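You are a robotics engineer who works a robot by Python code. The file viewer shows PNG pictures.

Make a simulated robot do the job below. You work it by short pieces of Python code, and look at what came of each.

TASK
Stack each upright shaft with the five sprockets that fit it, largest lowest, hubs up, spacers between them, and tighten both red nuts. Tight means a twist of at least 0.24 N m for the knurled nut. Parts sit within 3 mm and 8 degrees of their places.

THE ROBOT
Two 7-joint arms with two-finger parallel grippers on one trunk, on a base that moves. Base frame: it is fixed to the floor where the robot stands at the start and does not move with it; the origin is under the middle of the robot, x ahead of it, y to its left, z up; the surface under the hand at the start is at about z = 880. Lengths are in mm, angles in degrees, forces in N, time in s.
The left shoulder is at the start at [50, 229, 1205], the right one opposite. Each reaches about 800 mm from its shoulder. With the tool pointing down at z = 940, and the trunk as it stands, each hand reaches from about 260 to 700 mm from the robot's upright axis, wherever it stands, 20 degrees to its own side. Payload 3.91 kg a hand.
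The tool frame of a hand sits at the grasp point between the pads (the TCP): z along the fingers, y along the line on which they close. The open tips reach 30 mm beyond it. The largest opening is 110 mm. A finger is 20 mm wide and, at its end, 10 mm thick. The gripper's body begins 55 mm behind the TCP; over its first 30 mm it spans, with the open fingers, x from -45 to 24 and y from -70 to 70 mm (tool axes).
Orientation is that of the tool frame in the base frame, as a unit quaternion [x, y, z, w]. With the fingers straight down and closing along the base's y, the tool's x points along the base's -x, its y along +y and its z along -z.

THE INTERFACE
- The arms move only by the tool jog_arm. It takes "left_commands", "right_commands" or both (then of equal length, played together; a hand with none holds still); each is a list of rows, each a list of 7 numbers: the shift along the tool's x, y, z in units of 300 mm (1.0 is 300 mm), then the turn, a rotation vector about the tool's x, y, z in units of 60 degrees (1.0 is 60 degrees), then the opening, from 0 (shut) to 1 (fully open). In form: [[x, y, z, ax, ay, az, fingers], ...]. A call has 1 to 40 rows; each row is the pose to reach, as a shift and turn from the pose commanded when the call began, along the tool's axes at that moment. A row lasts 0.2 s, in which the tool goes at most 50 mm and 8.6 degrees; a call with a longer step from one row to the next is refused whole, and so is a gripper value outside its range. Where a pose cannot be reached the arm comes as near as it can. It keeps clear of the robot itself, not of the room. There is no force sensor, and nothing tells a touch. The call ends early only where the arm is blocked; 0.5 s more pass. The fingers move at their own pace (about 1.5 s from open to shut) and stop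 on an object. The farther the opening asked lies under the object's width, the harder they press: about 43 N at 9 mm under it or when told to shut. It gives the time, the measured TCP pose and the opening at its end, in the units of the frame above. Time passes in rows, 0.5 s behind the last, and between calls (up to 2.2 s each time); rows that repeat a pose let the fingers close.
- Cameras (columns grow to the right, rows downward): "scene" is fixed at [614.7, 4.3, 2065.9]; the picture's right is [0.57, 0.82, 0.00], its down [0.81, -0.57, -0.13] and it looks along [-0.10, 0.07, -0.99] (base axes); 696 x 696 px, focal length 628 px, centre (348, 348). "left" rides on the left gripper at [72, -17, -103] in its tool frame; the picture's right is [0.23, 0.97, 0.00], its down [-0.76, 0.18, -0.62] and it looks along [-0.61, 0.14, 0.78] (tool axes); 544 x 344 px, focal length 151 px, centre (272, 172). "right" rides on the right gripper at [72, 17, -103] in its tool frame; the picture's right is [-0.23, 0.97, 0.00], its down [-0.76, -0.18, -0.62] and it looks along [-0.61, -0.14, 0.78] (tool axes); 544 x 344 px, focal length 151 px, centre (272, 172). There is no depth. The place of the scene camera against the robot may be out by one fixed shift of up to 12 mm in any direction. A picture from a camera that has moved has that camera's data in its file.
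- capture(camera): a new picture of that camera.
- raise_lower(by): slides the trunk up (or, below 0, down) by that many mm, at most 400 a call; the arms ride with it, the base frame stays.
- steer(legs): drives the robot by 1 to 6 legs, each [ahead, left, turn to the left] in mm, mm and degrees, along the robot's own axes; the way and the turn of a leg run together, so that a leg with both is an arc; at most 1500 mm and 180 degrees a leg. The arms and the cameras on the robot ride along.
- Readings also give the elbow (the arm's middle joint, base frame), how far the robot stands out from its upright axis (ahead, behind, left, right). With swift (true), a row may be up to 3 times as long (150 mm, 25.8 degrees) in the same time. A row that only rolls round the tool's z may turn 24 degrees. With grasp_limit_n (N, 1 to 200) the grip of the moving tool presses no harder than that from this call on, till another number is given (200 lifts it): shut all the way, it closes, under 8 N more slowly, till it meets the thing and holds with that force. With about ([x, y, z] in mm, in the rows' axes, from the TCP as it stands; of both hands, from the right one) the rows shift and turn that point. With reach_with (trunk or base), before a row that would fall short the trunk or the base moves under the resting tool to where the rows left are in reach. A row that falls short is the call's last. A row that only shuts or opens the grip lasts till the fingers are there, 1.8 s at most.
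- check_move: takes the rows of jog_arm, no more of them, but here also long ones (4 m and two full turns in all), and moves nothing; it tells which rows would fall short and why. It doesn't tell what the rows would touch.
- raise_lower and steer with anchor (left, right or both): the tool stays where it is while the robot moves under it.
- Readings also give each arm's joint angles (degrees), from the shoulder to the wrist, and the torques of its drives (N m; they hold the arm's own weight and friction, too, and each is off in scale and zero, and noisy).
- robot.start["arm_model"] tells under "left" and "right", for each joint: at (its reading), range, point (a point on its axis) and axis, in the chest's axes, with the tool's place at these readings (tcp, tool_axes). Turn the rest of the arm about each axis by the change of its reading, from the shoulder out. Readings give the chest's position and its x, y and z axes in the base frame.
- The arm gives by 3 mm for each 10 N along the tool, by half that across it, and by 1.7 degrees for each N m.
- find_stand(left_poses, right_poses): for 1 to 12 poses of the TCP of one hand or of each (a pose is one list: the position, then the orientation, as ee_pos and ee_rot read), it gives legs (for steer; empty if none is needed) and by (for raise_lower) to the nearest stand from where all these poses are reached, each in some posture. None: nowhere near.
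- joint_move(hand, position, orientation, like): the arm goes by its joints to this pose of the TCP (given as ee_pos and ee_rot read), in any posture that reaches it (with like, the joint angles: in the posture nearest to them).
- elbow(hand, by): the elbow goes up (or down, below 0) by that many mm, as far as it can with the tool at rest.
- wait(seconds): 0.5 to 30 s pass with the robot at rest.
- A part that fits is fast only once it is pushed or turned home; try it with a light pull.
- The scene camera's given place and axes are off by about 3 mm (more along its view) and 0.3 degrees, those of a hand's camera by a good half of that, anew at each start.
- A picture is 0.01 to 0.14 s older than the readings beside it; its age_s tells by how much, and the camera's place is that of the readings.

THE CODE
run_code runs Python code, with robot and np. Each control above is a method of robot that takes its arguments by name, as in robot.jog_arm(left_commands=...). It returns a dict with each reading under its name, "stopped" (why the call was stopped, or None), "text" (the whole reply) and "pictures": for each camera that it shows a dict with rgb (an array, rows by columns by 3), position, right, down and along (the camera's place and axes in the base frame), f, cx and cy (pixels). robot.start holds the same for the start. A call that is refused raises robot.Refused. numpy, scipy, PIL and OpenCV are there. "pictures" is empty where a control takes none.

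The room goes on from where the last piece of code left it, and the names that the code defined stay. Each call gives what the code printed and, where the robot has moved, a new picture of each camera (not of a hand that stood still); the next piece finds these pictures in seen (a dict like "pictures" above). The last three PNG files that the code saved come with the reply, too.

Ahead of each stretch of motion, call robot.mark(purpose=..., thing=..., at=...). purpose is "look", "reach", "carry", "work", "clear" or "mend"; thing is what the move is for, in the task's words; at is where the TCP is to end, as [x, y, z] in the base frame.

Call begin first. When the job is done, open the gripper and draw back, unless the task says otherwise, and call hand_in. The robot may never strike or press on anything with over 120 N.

Request:
begin()

```text
The code runs in /workdir/runs/start0.
clock: 0.0
left_ee_pos: [349.8, 227.3, 1260.3]
left_ee_rot: [-0.001, 1.0, 0.0, 0.001]
left_gripper_width: 109.8
left_joint angles: [-15.6, 137.4, 44.3, 108.8, 139.0, -91.1, 44.9]
left_joint torques: [7.6, 4.94, 3.18, -3.27, -0.03, -0.03, -0.05]
left_elbow: [125.5, 429.4, 1429.2]
right_ee_pos: [393.9, -133.3, 1236.6]
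right_ee_rot: [0.001, 1.0, 0.001, 0.0]
right_gripper_width: 109.8
right_joint angles: [107.7, 33.9, -70.4, 100.5, -68.2, 115.2, -105.9]
right_joint torques: [10.34, -0.12, 4.89, -2.12, -0.21, -0.21, 0.0]
right_elbow: [301.0, -383.3, 1292.1]
trunk travel left (down, up): [-425.0, 78.0]
robot x, y, heading: [-0.0, 0.5, -0.0]
stands out: [440.0, 295.0, 503.0, 454.0]
chest position: [-0.3, 0.8, 1205.6]
chest axes: [[1.0, 0.0, 0.0], [0.0, 1.0, 0.0], [0.0, 0.0, 1.0]]
at 0 s; pictures: scene, right, left
```

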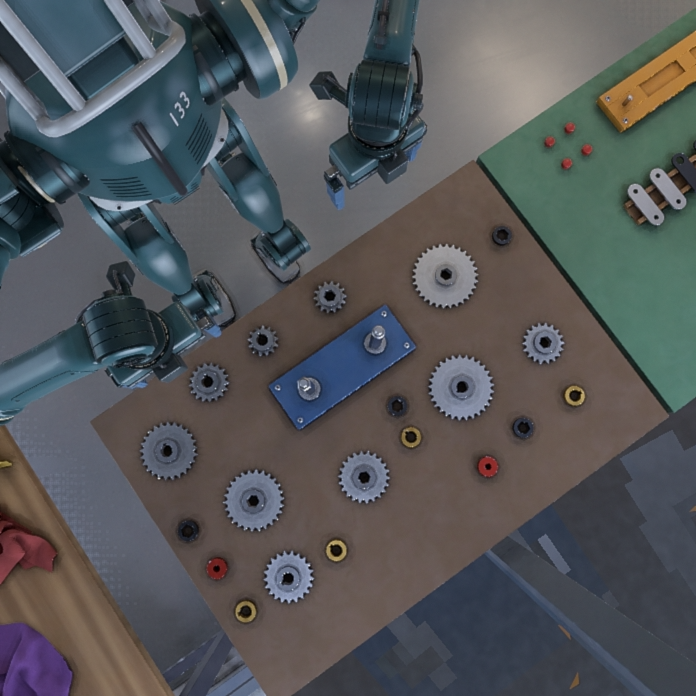

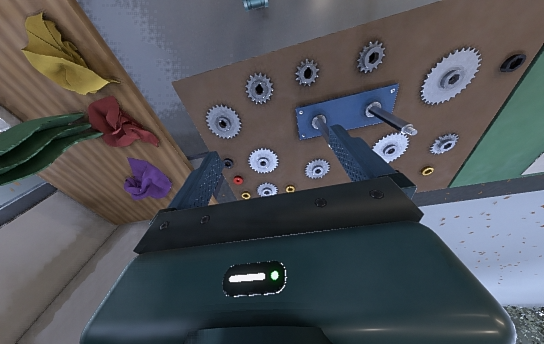

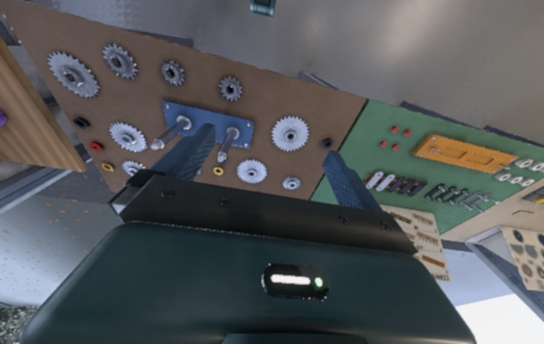

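```python
from PIL import Image
import cv2, json
S=robot.start
print(S.keys())
for k,p in S['pictures'].items():
    print(k,{a:(b if a!='rgb' else b.shape) for a,b in p.items()})
print(S['arm_model'])
print(S['text'])
def save(a,name,s=1,box=None):
    if box is not None:
        a=a[box[1]:box[3],box[0]:box[2]]
    a=cv2.resize(np.ascontiguousarray(a),None,fx=s,fy=s,interpolation=cv2.INTER_CUBIC)
    Image.fromarray(a).save(name)
sc=S['pictures']['scene']['rgb']
save(sc,'a.png',4,(120,330,420,650))
save(sc,'b.png',4,(320,210,620,530))
save(S['pictures']['right']['rgb'],'c.png',4,(170,20,544,220))
```

```text
dict_keys(['stopped', 'text', 'clock', 'left_ee_pos', 'left_ee_rot', 'left_gripper_width', 'left_joint angles', 'left_joint torques', 'left_elbow', 'right_ee_pos', 'right_ee_rot', 'right_gripper_width', 'right_joint angles', 'right_joint torques', 'right_elbow', 'trunk travel left (down, up)', 'robot x, y, heading', 'stands out', 'chest position', 'chest axes', 'pictures', 'arm_model'])
scene {'position': array([ 614.7,    4.3, 2065.9]), 'right': array([0.5741, 0.8188, 0.    ]), 'down': array([ 0.8123, -0.5696, -0.1253]), 'along': array([-0.1026,  0.0719, -0.9921]), 'f': 627.5, 'cx': 348.0, 'cy': 348.0, 'age_s': 0.015, 'rgb': (696, 696, 3)}
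right {'position': array([ 322.3, -115.2, 1342.4]), 'right': array([0.2293, 0.9734, 0.0014]), 'down': array([ 0.7617, -0.1803,  0.6223]), 'along': array([ 0.606 , -0.1417, -0.7828]), 'f': 150.8, 'cx': 272.0, 'cy': 172.0, 'age_s': 0.032, 'rgb': (344, 544, 3)}
left {'position': array([ 277.9,  210.6, 1364.5]), 'right': array([-2.284e-01,  9.736e-01, -8.000e-04]), 'down': array([0.7605, 0.1789, 0.6242]), 'along': array([ 0.6079,  0.1419, -0.7812]), 'f': 150.8, 'cx': 272.0, 'cy': 172.0, 'age_s': 0.028, 'rgb': (344, 544, 3)}
{'left': {'at': [-15.64, 137.36, 44.33, 108.82, 139.01, -91.12, 44.91], 'range': [[-66.0, 170.0], [-23.0, 147.0], [-147.0, 147.0], [2.0, 144.0], [-164.0, 164.0], [-115.0, 115.0], [-172.0, 172.0]], 'point': [[50.0, 164.6, 0.0], [50.0, 229.0, 0.0], [68.4, 292.0, 65.9], [127.8, 428.7, 224.9], [204.9, 370.5, 241.9], [349.5, 226.7, 246.1], [349.6, 226.7, 191.1]], 'axis': [[0.0, -1.0, 0.0], [0.963, 0.0, -0.2696], [-0.1983, -0.6774, -0.7084], [0.5422, 0.5262, -0.655], [-0.7088, 0.7051, -0.0203], [-0.7052, -0.709, -0.001], [-0.0012, -0.0002, 1.0]], 'slides': [False, False, False, False, False, False, False], 'tcp': [349.7, 226.7, 56.1], 'tool_axes': [[-1.0, -0.0011, -0.0012], [-0.0011, 1.0, 0.0002], [0.0012, 0.0002, -1.0]]}, 'right': {'at': [107.69, 33.93, -70.39, 100.45, -68.2, 115.16, -105.87], 'range': [[-66.0, 170.0], [-23.0, 147.0], [-147.0, 147.0], [2.0, 144.0], [-164.0, 164.0], [-115.0, 115.0], [-172.0, 172.0]], 'point': [[50.0, -164.6, 0.0], [50.0, -229.0, 0.0], [123.5, -280.9, 23.5], [303.0, -386.4, 87.8], [343.9, -311.0, 135.3], [394.7, -133.5, 222.2], [394.6, -133.5, 167.2]], 'axis': [[0.0, -1.0, 0.0], [0.3039, 0.0, -0.9527], [0.7905, -0.5581, 0.2522], [-0.4648, -0.2785, 0.8405], [0.2488, 0.8699, 0.4258], [-0.9616, 0.2745, 0.001], [-0.0008, 0.001, -1.0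]], 'slides': [False, False, False, False, False, False, False], 'tcp': [394.5, -133.4, 32.2], 'tool_axes': [[-1.0, 0.0012, 0.0008], [0.0012, 1.0, 0.001], [-0.0008, 0.001, -1.0]]}}
clock: 0.0
left_ee_pos: [349.8, 227.3, 1260.3]
left_ee_rot: [-0.001, 1.0, 0.0, 0.001]
left_gripper_width: 109.8
left_joint angles: [-15.6, 137.4, 44.3, 108.8, 139.0, -91.1, 44.9]
left_joint torques: [7.6, 4.94, 3.18, -3.27, -0.03, -0.03, -0.05]
left_elbow: [125.5, 429.4, 1429.2]
right_ee_pos: [393.9, -133.3, 1236.6]
right_ee_rot: [0.001, 1.0, 0.001, 0.0]
right_gripper_width: 109.8
right_joint angles: [107.7, 33.9, -70.4, 100.5, -68.2, 115.2, -105.9]
right_joint torques: [10.34, -0.12, 4.89, -2.12, -0.21, -0.21, 0.0]
right_elbow: [301.0, -383.3, 1292.1]
trunk travel left (down, up): [-425.0, 78.0]
robot x, y, heading: [-0.0, 0.5, -0.0]
stands out: [440.0, 295.0, 503.0, 454.0]
chest position: [-0.3, 0.8, 1205.6]
chest axes: [[1.0, 0.0, 0.0], [0.0, 1.0, 0.0], [0.0, 0.0, 1.0]]
at 0 s; pictures: a.png, b.png, c.png
```

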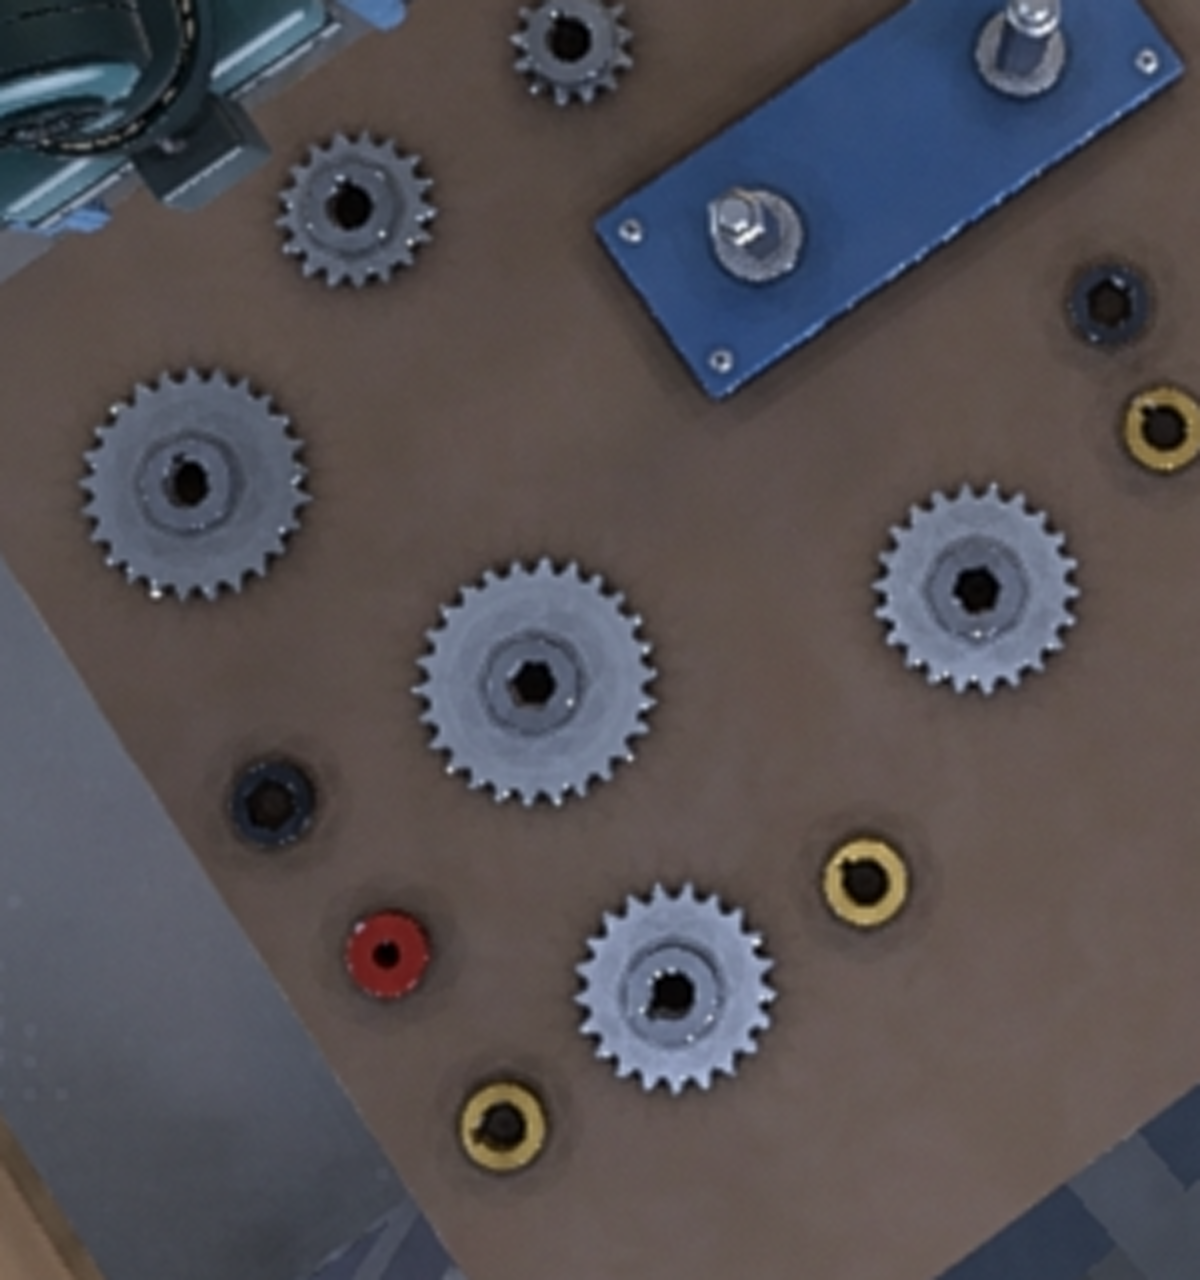

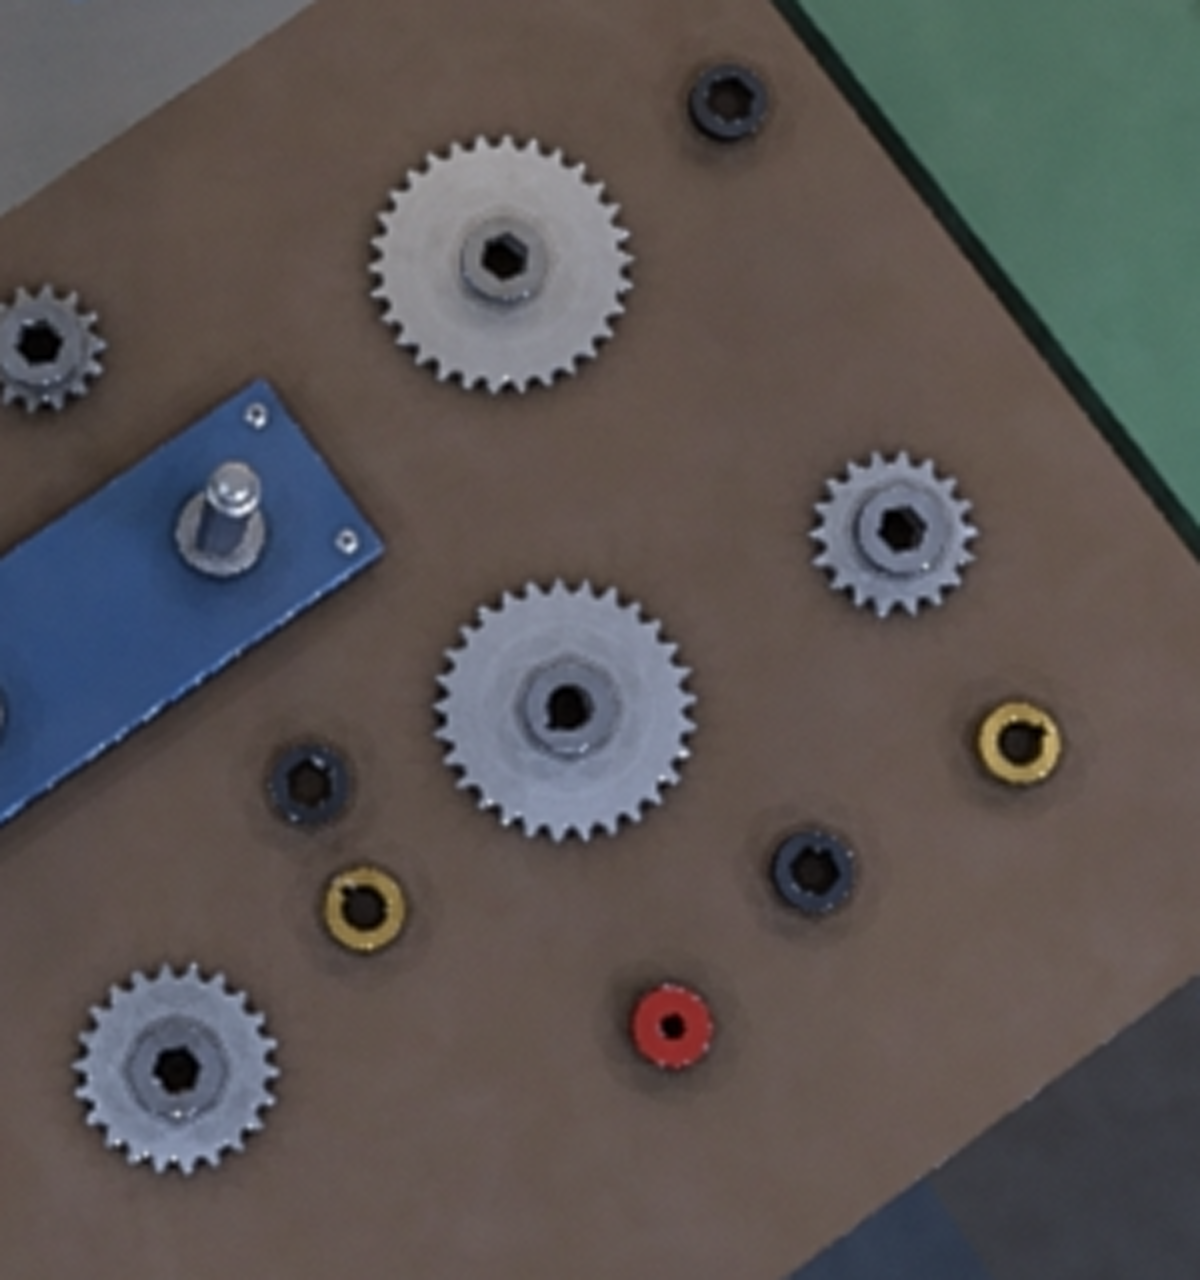

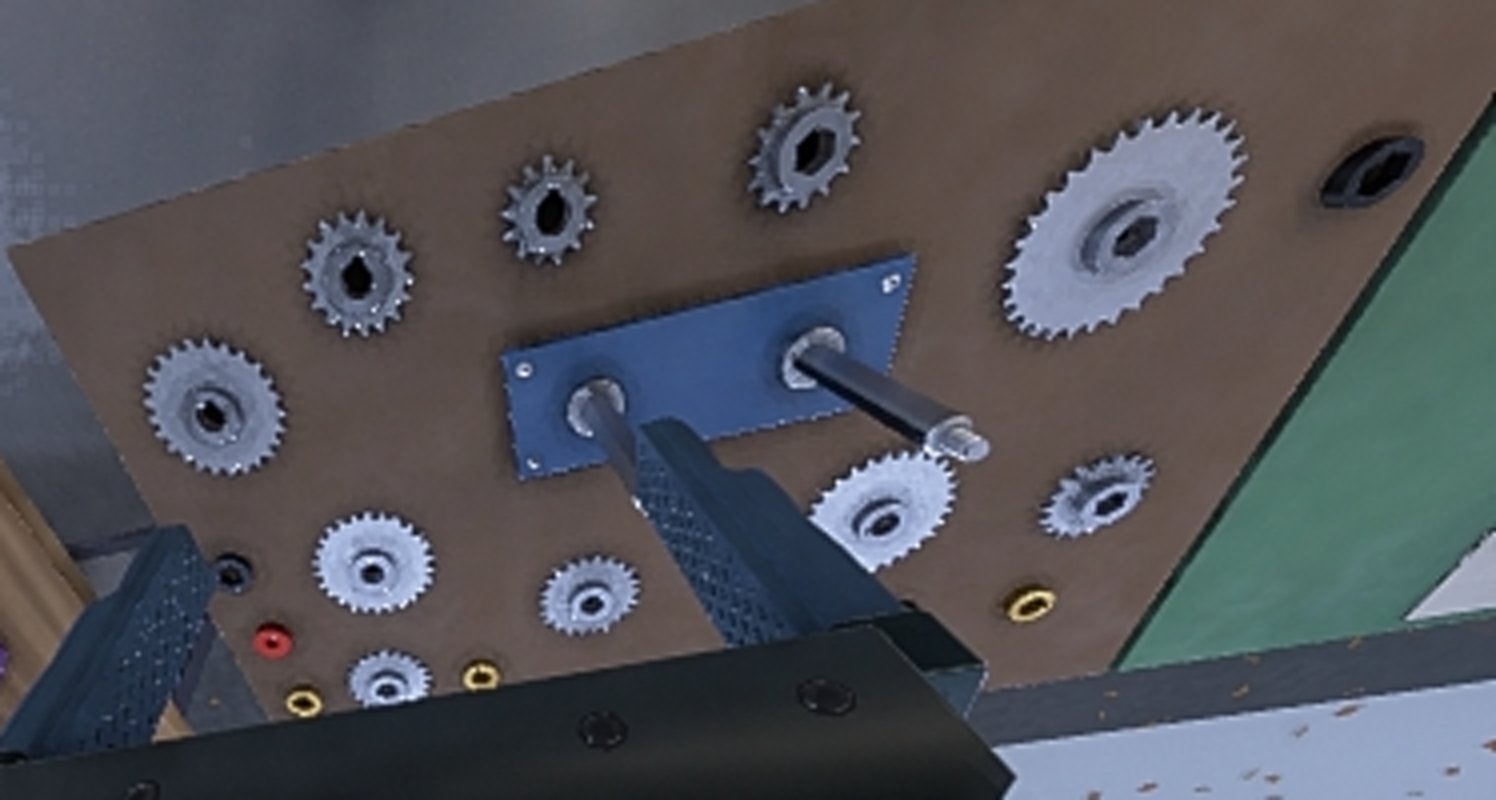

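```python
P0=S['pictures']
def ray(p,u,v):
    d=p['right']*(u-p['cx'])/p['f']+p['down']*(v-p['cy'])/p['f']+p['along']
    return np.array(p['position'],float),d/np.linalg.norm(d)
def onz(p,u,v,z):
    o,d=ray(p,u,v); return o+d*(z-o[2])/d[2]
def proj(p,X):
    X=np.asarray(X,float)-p['position']
    z=X@p['along']
    return np.stack([p['cx']+p['f']*(X@p['right'])/z,p['cy']+p['f']*(X@p['down'])/z],-1)
def tri(obs):
    A=np.zeros((3,3));b=np.zeros(3)
    for p,u,v in obs:
        o,d=ray(p,u,v);M=np.eye(3)-np.outer(d,d);A+=M;b+=M@o
    X=np.linalg.solve(A,b)
    return X,[np.round(proj(p,X)-[u,v],1) for p,u,v in obs]
def ortho(p,z,x0,x1,y0,y1,s=2):
    # picture: up = +x, left = +y
    xs=np.arange(x1,x0,-1/s); ys=np.arange(y1,y0,-1/s)
    X,Y=np.meshgrid(xs,ys,indexing='ij')
    uv=proj(p,np.stack([X,Y,np.full_like(X,z)],-1)).astype(np.float32)-0.5
    return cv2.remap(p['rgb'],uv[...,0],uv[...,1],cv2.INTER_CUBIC)
save(P0['left']['rgb'],'a.png',4,(30,20,380,210))
save(ortho(P0['scene'],890,250,900,-520,480,1.5),'b.png')
save(P0['scene']['rgb'],'c.png',10,(280,310,400,410))
c=robot.capture(camera='scene'); print(c.keys()); print(np.abs(c['pictures']['scene']['rgb'].astype(int)-sc).mean())
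```

```text
dict_keys(['stopped', 'text', 'taken', 'pictures'])
0.7995758466552164
at 0 s; pictures: a.png, b.png, c.png
```

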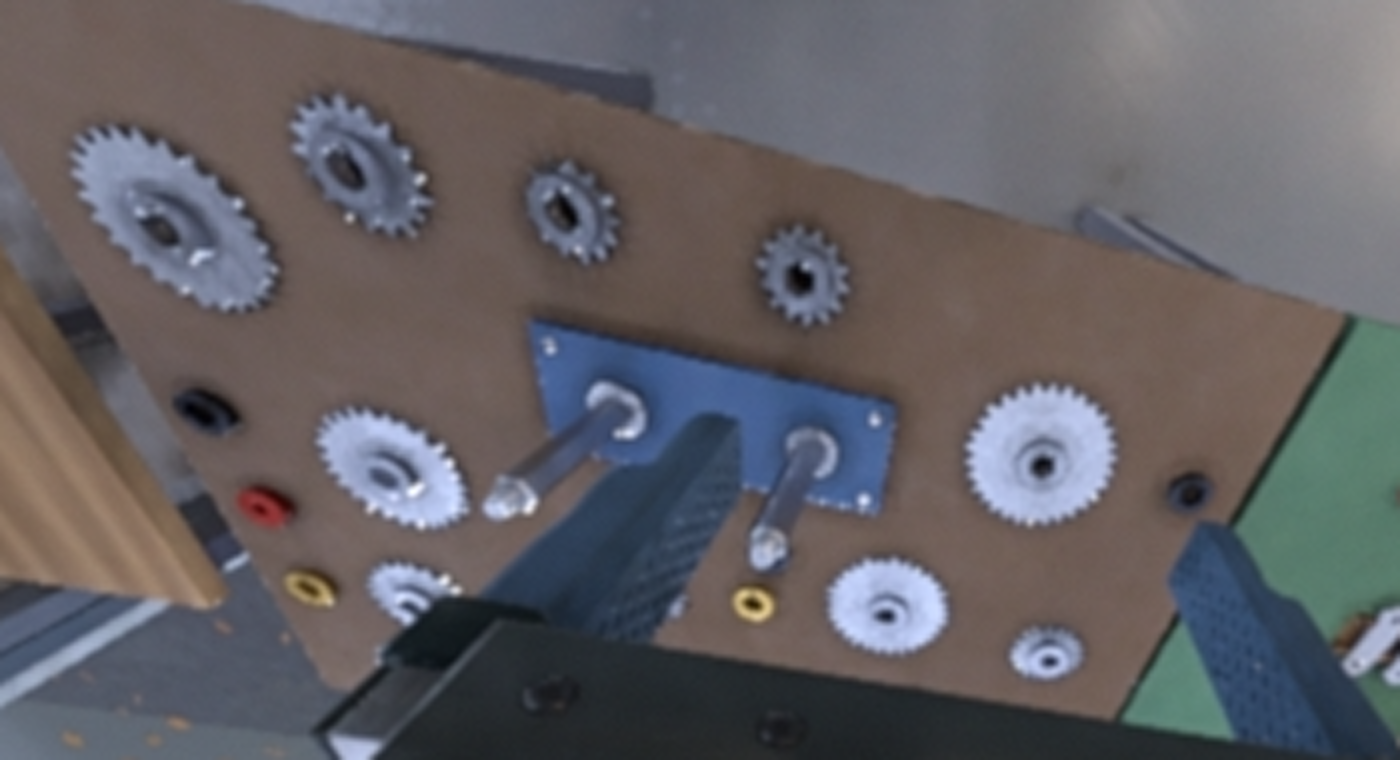

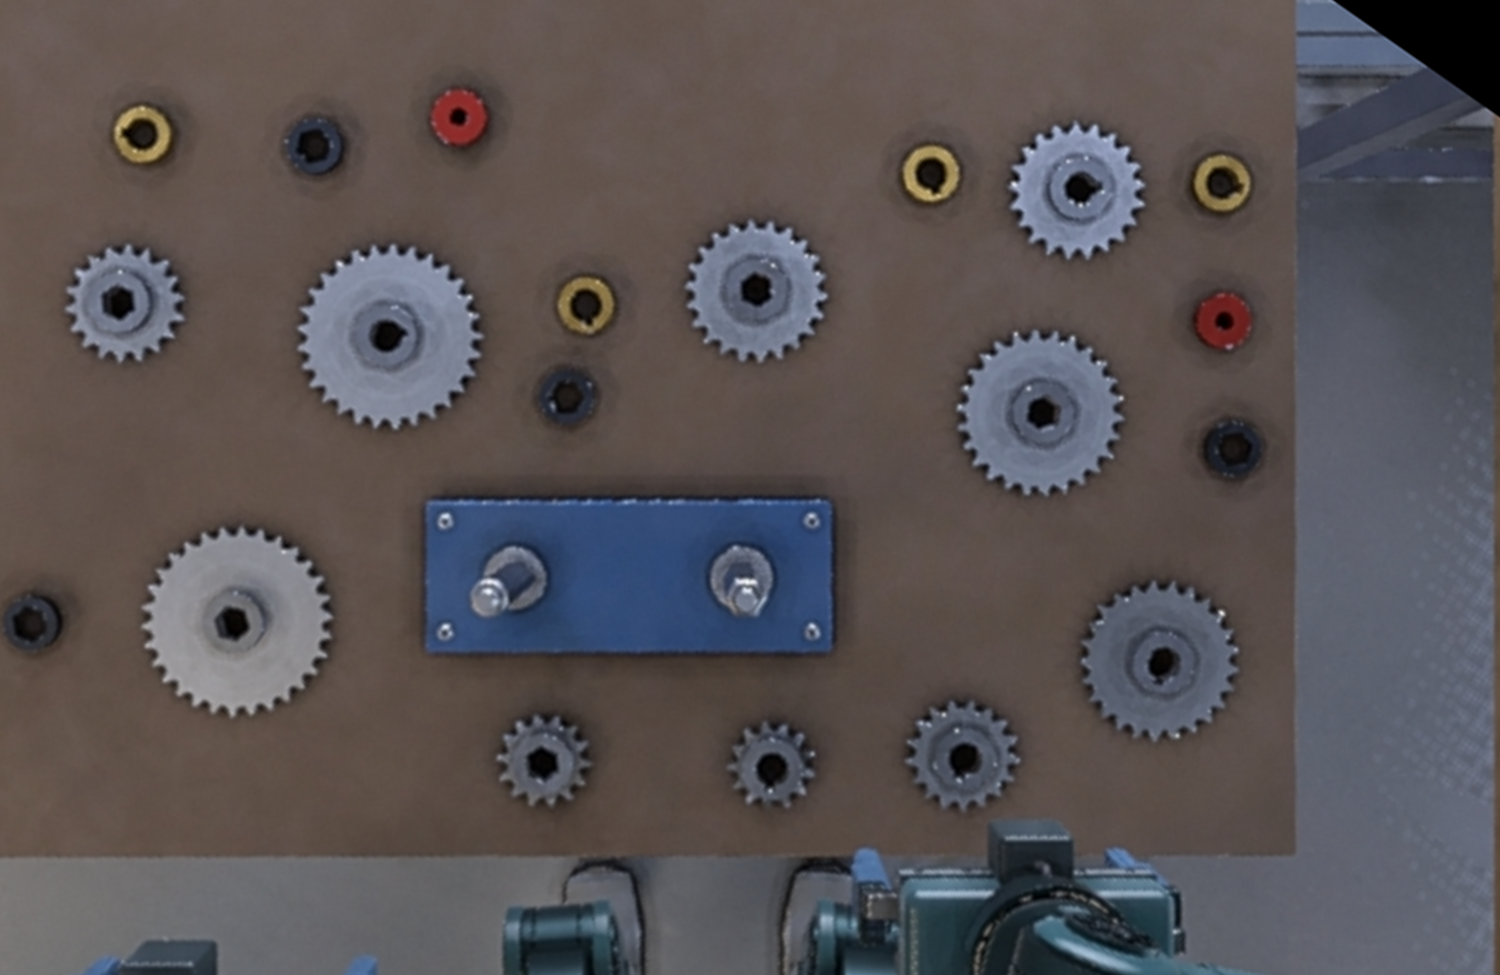

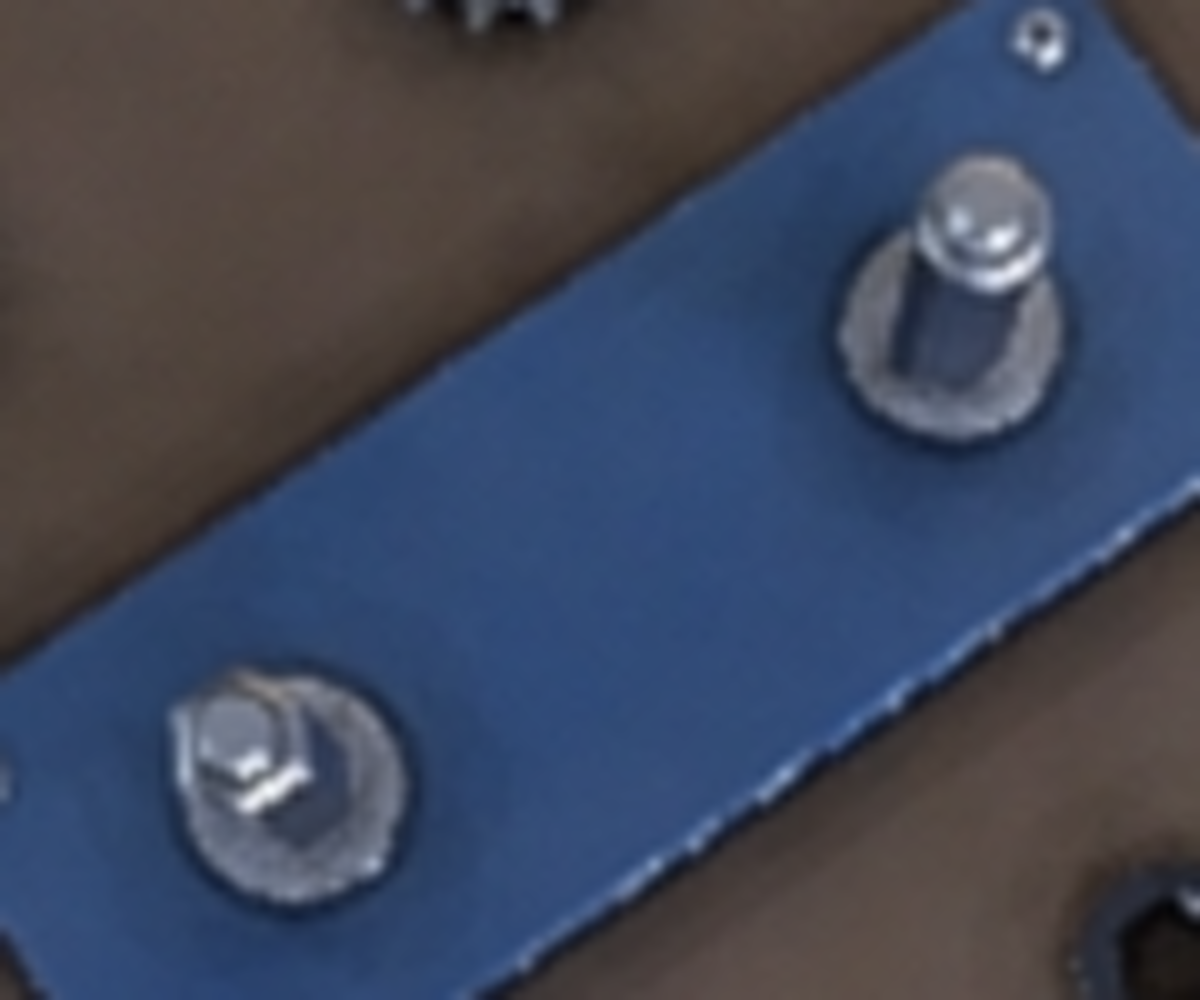

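```python
s_,l_,r_=P0['scene'],P0['left'],P0['right']
def show(n,obs):
    X,e=tri(obs);print(n,np.round(X,1),e)
show('scr near right',[(s_,277.75,387.5),(l_,167.25,106.5),(r_,301,112.75)])
show('scr near right LR',[(l_,167.25,106.5),(r_,301,112.75)])
show('scr near left',[(s_,384,313.5),(l_,248.75,124.5),(r_,392.75,90.75)])
show('scr near left LR',[(l_,248.75,124.5),(r_,392.75,90.75)])
show('scr far left',[(s_,406.75,345.25),(l_,246,144.75)])
show('scr far right',[(s_,300.25,420),(r_,303.25,135.75)])
show('hex top',[(s_,303.8,383.5),(l_,154.25,145.75)])
show('round top',[(s_,378.5,330.5),(l_,221.25,158.25),(r_,413.75,131.75)])
show('round top LR',[(l_,221.25,158.25),(r_,413.75,131.75)])
show('table corner LR',[(s_,91,422),(r_,170+8/4,20+247/4)])
show('table corner LR',[(s_,476,160),(l_,30+1345/4,20+315/4)])
show('nutR LR',[(l_,30+263/4,20+508/4),(r_,170+273/4,20+641/4)])
show('brass LR',[(l_,30+308/4,20+589/4),(r_,170+303/4,20+703/4)])
show('big hex LR',[(l_,30+1042/4,20+465/4),(r_,170+1135/4,20+238/4)])
print(onz(s_,309.5,388.7,895),onz(s_,375.2,343.2,895))
save(ortho(l_,890,250,900,-520,480,1.5),'a.png')
save(ortho(r_,890,250,900,-520,480,1.5),'b.png')
```

```text
scr near right [476.7 -63.5 889.7] [array([-1.6, -0.1]), array([0.9, 0.8]), array([ 0.1, -0.1])]
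scr near right LR [474.9 -64.4 892.2] [array([0. , 0.4]), array([-0.1, -0.4])]
scr near left [476.2 181.9 889.1] [array([-1.4, -0.3]), array([0.7, 0.8]), array([-0.5,  0.1])]
scr near left LR [473.4 179.6 893.7] [array([-0. ,  0.4]), array([-0. , -0.4])]
scr far left [551.6 181.7 886.4] [array([-1.2,  0.4]), array([0.6, 0.4])]
scr far right [552.9 -62.8 884.5] [array([-0.6,  0.7]), array([ 0.5, -0.2])]
hex top [ 513.1  -17.2 1048. ] [array([-2.6, -0.2]), array([1.8, 1.2])]
round top [ 512.4  135.8 1049.4] [array([-0.6, -1.2]), array([0.4, 1.1]), array([-1.5, -0.1])]
round top LR [ 509.4  135.2 1052.4] [array([-0.1,  0.7]), array([-0.2, -0.9])]
table corner LR [ 323.8 -392.2  866.1] [array([-1.9, -0.3]), array([1.4, 0.7])]
table corner LR [323.2 525.9 849.4] [array([-0.1,  0.1]), array([ 0.1, -0. ])]
nutR LR [ 677.9 -336.   894.1] [array([-0. ,  0.3]), array([-0.1, -0.3])]
brass LR [ 770.7 -337.5  893.2] [array([-0.1,  0.3]), array([-0.1, -0.2])]
big hex LR [479.7 320.7 898. ] [array([-0.1,  0.4]), array([-0. , -0.5])]
[515.03520491 -13.58928723 895.        ] [515.55001442 136.31672955 895.        ]
at 0 s; pictures: a.png, b.png
```

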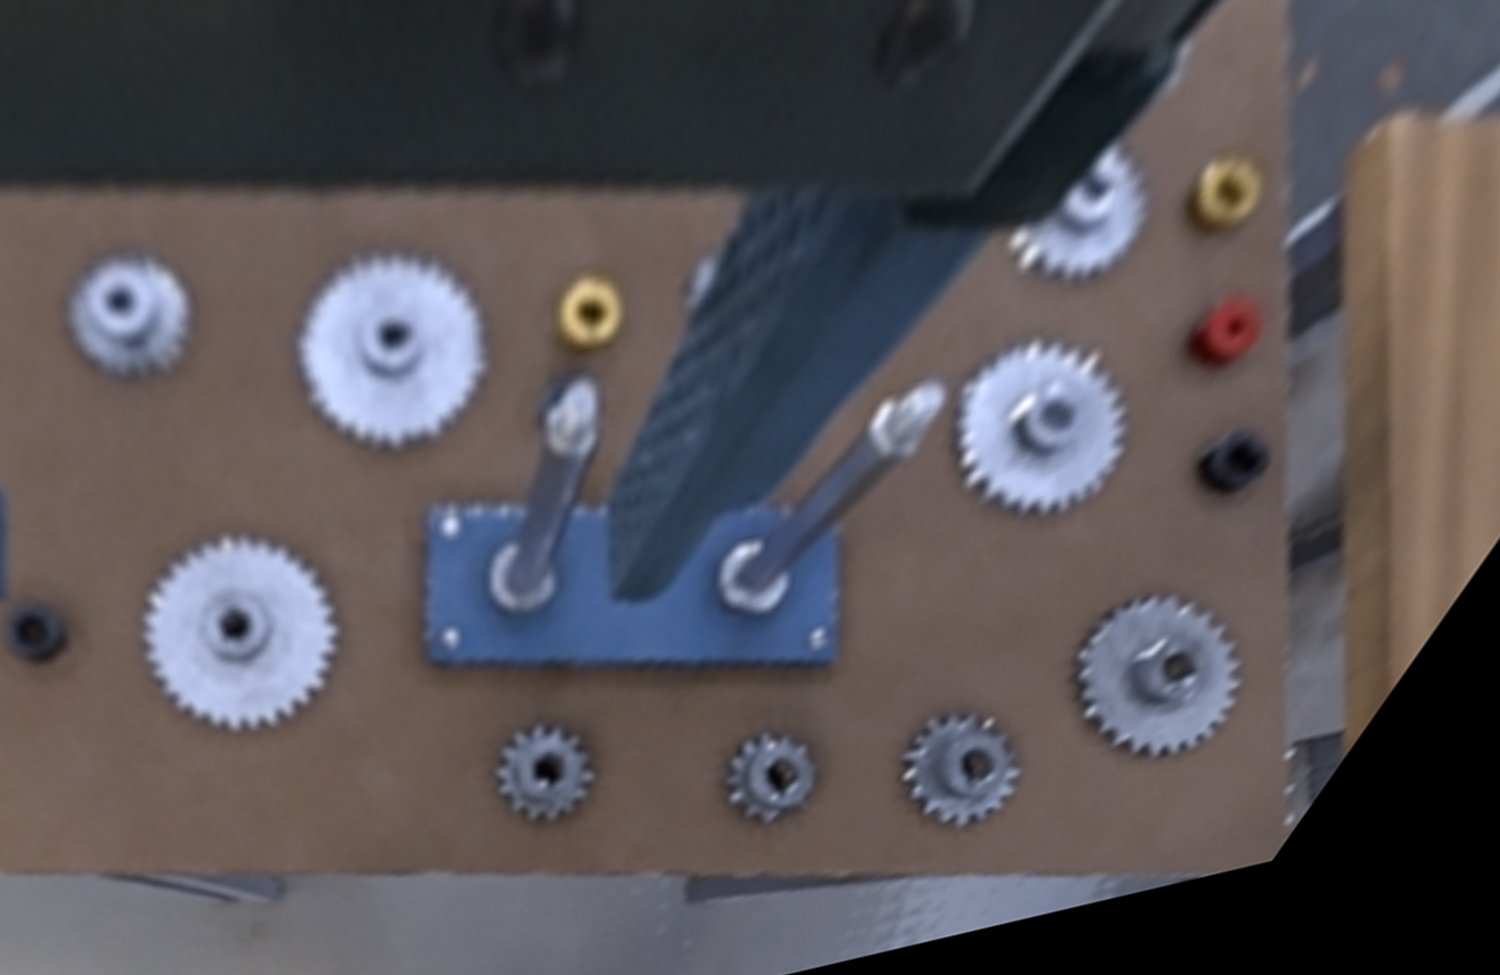

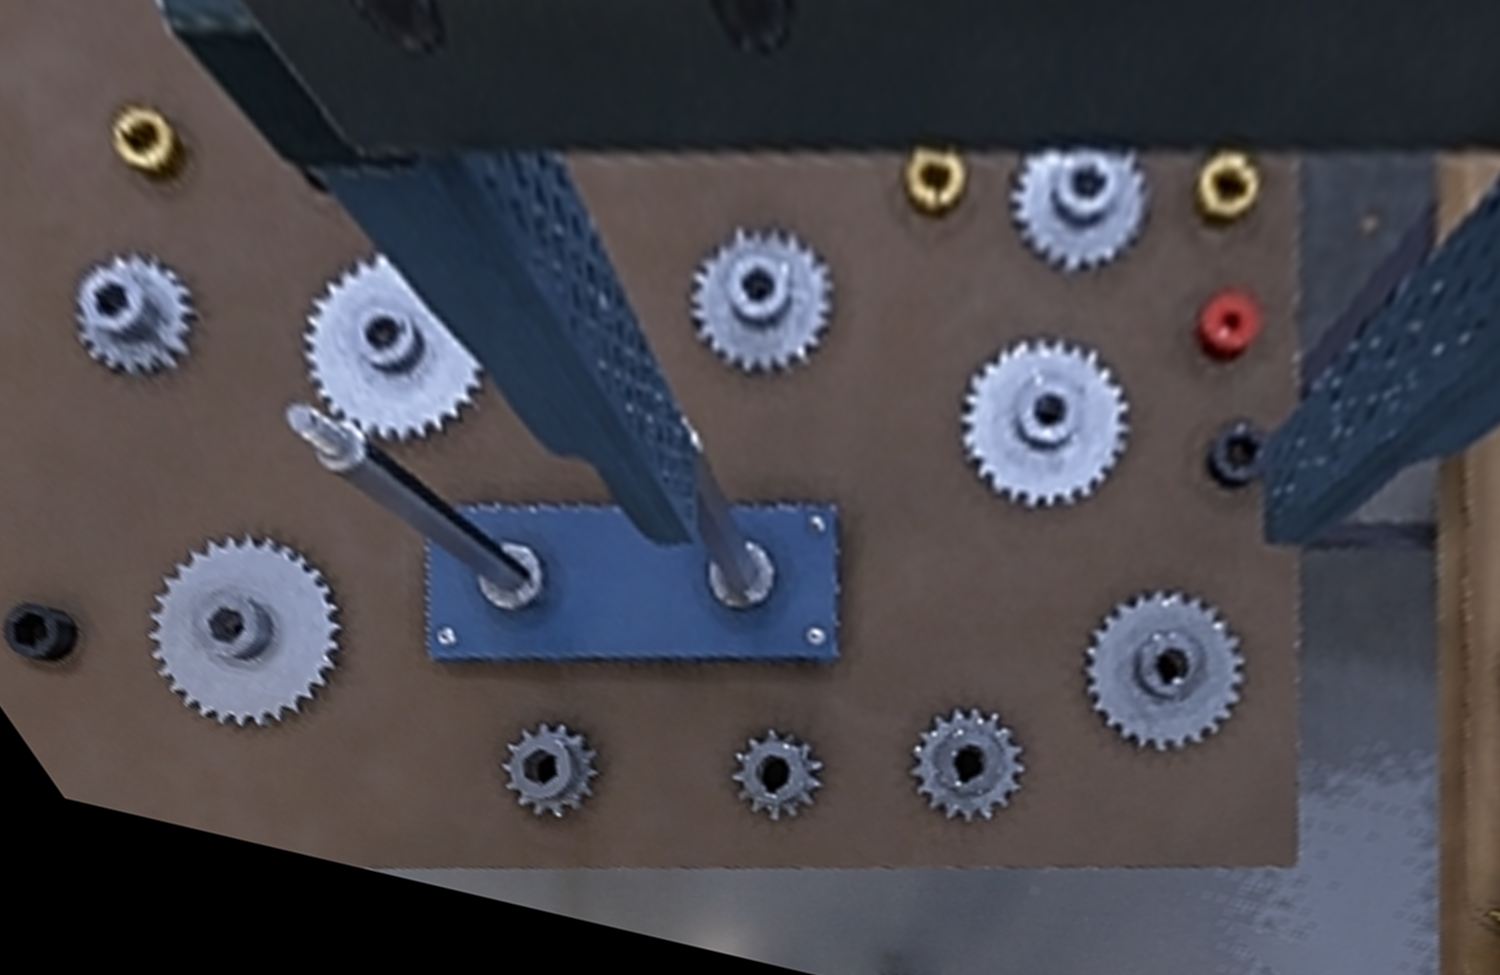

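```python
from scipy.spatial.transform import Rotation as Rot
save(sc,'a.png',3,(0,0,440,420))
for nm,uv,zs in [('toeL',(297,275),[0,50,100]),('toeR',(232,312),[0,50,100]),('chest front',(195,190),[900,1000,1100,1200]),('knee',(250,190),[400,500])]:
    print(nm,[np.round(onz(s_,*uv,z)) for z in zs])
def Rdown(yaw):  # yaw 0: tool x = -base x
    return (Rot.from_euler('z',yaw,degrees=True)*Rot.from_quat([0,1,0,0]))
def pose(p,yaw=0): return list(map(float,p))+list(Rdown(yaw).as_quat())
Lp=[(486,322),(697,396),(393,117),(676,219),(485,458),(803,270),(635,102),(810,385),(697,89),(822,174)]
Rp=[(625,-213),(706,-25),(459,-293),(773,-238),(396,-162),(390,-35),(601,-342),(783,-141),(778,-335),(686,-336)]
L=[pose((x-4,y,915)) for x,y in Lp]+[pose((511,136,1105)),pose((511,-15,1105))]
R=[pose((x-4,y,915)) for x,y in Rp]+[pose((511,136,1105)),pose((511,-15,1105))]
print(robot.find_stand(left_poses=L,right_poses=R))
print(robot.find_stand(left_poses=L))
print(robot.find_stand(right_poses=R))
```

```text
toeL [array([100., 156.,   0.]), array([112., 152.,  50.]), array([124., 148., 100.])]
toeR [array([ 79., -94.,   0.]), array([ 92., -91.,  50.]), array([105., -89., 100.])]
chest front [array([ 72.,  23., 900.]), array([ 119.,   22., 1000.]), array([ 165.,   20., 1100.]), array([ 212.,   18., 1200.])]
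knee [array([-73., 156., 400.]), array([-32., 147., 500.])]
{'stopped': None, 'text': 'legs: None\nby: None', 'legs': None, 'by': None, 'pictures': {}}
{'stopped': None, 'text': 'legs: [[150.0, 75.0, 0.0], [0.0, 0.0, -15.0]]\nby: 0.0', 'legs': [[150.0, 75.0, 0.0], [0.0, 0.0, -15.0]], 'by': 0.0, 'pictures': {}}
{'stopped': None, 'text': 'legs: [[75.0, -150.0, 0.0], [0.0, 0.0, 60.0]]\nby: -300.0', 'legs': [[75.0, -150.0, 0.0], [0.0, 0.0, 60.0]], 'by': -300.0, 'pictures': {}}
at 0 s; pictures: scene, a.png
```

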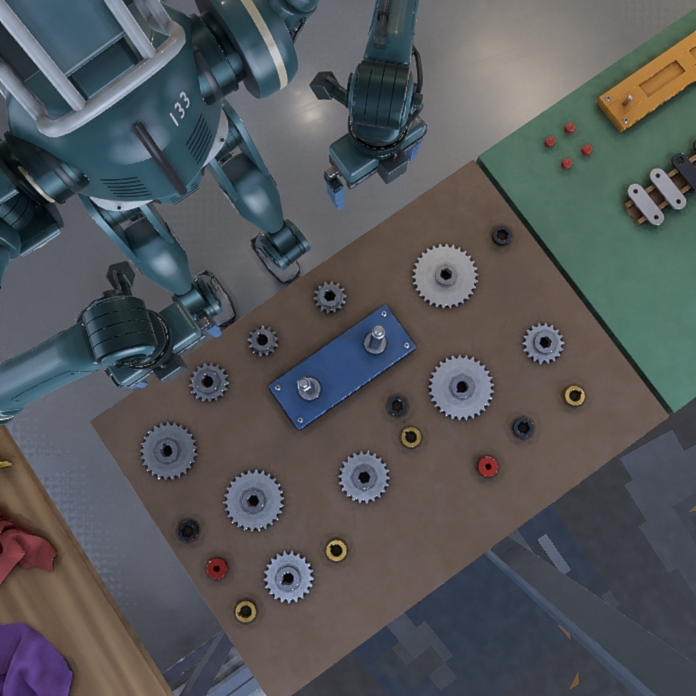

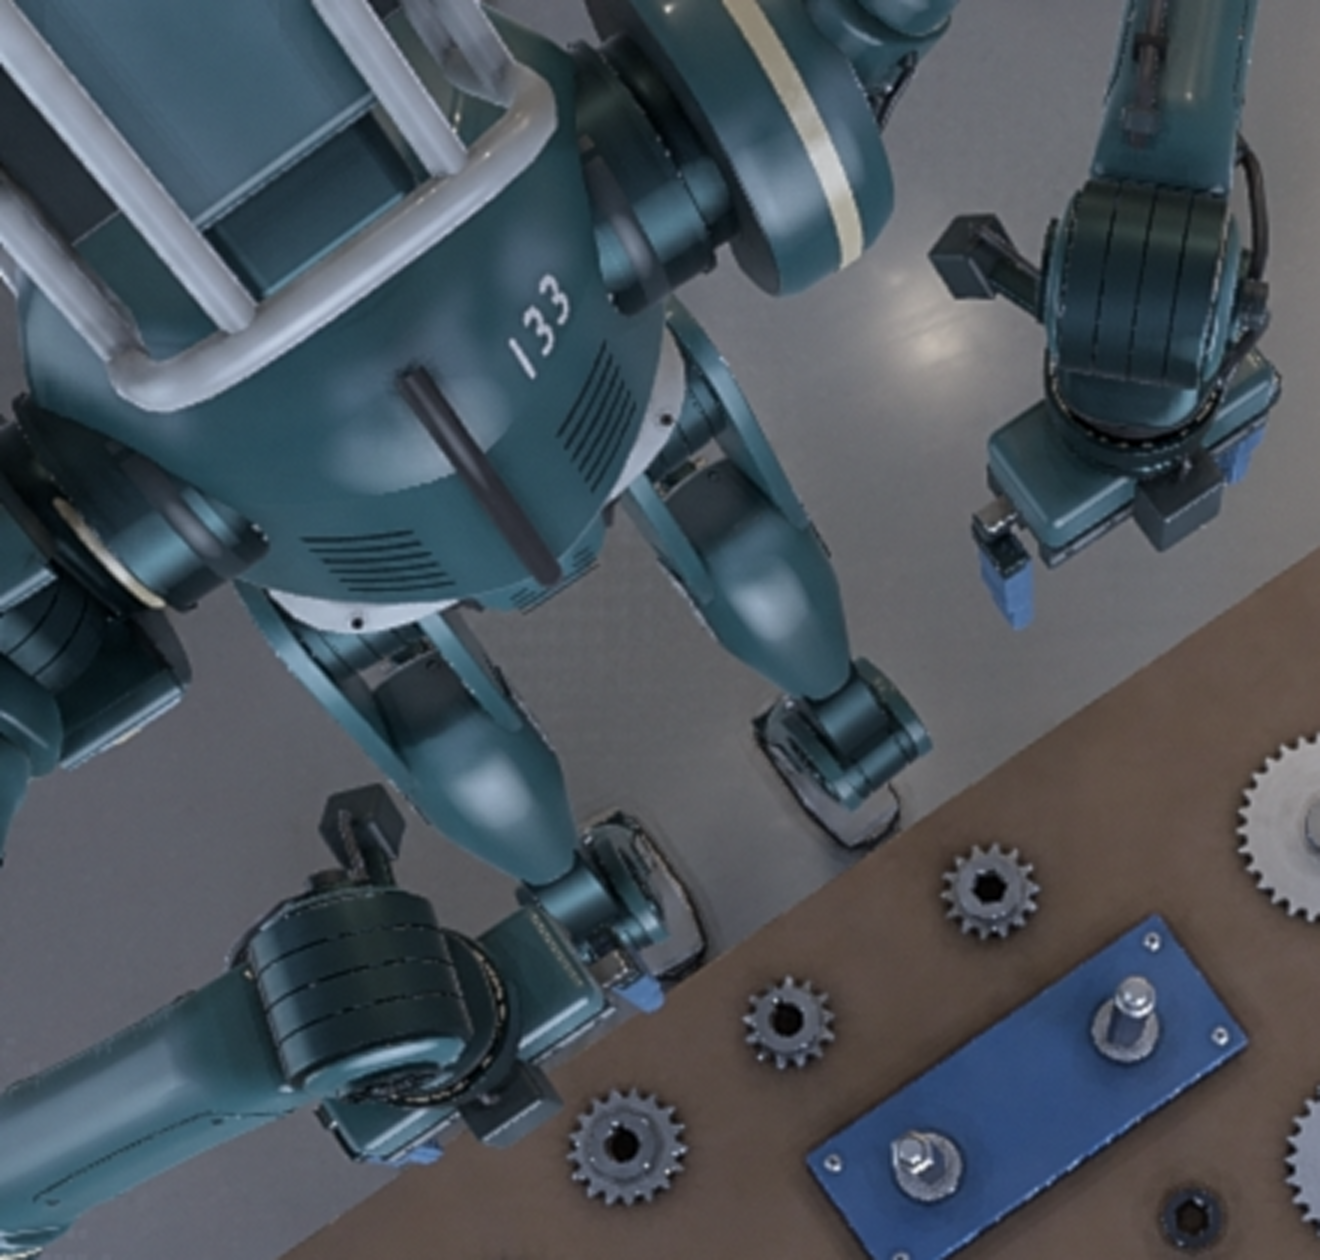

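```python
from scipy.ndimage import map_coordinates, gaussian_filter
from scipy.optimize import least_squares, minimize
def avgcap(cam,n=4):
    ps=[robot.capture(camera=cam)['pictures'][cam] for i in range(n)]
    p=dict(ps[0]); p['rgb']=np.mean([q['rgb'].astype(np.float32) for q in ps],0).round().astype(np.uint8); return p
SC0=avgcap('scene',4)
parts={'H1':(486,322,63),'H2':(625,-213,55),'H3':(706,-25,47),'H4':(697,396,39),'H5':(393,117,31),
'K1':(676,219,61),'K2':(459,-293,53),'K3':(773,-238,45),'K4':(396,-162,37),'K5':(390,-35,29),
'd1':(485,458,19),'d2':(803,270,19),'d3':(635,102,19),'d4':(601,-342,19),
'b1':(810,385,19),'b2':(697,89,19),'b3':(783,-141,19),'b4':(778,-335,19),'n1':(822,174,19),'n2':(686,-336,19)}
def patch(p,c,z,h=30,s=5):
    return ortho(p,z,c[0]-h,c[0]+h,c[1]-h,c[1]+h,s)
tiles=[]
for k,(x,y,r) in parts.items():
    t=patch(SC0,(x,y),890,30,5).copy()[:300,:300]
    t=(255*(t/255.)**0.7).astype(np.uint8)
    cv2.putText(t,k,(5,20),0,0.7,(0,255,0),2); tiles.append(t)
save(np.vstack([np.hstack(tiles[i:i+5]) for i in range(0,20,5)]),'a.png')
```

```text
at 0 s; pictures: a.png
```

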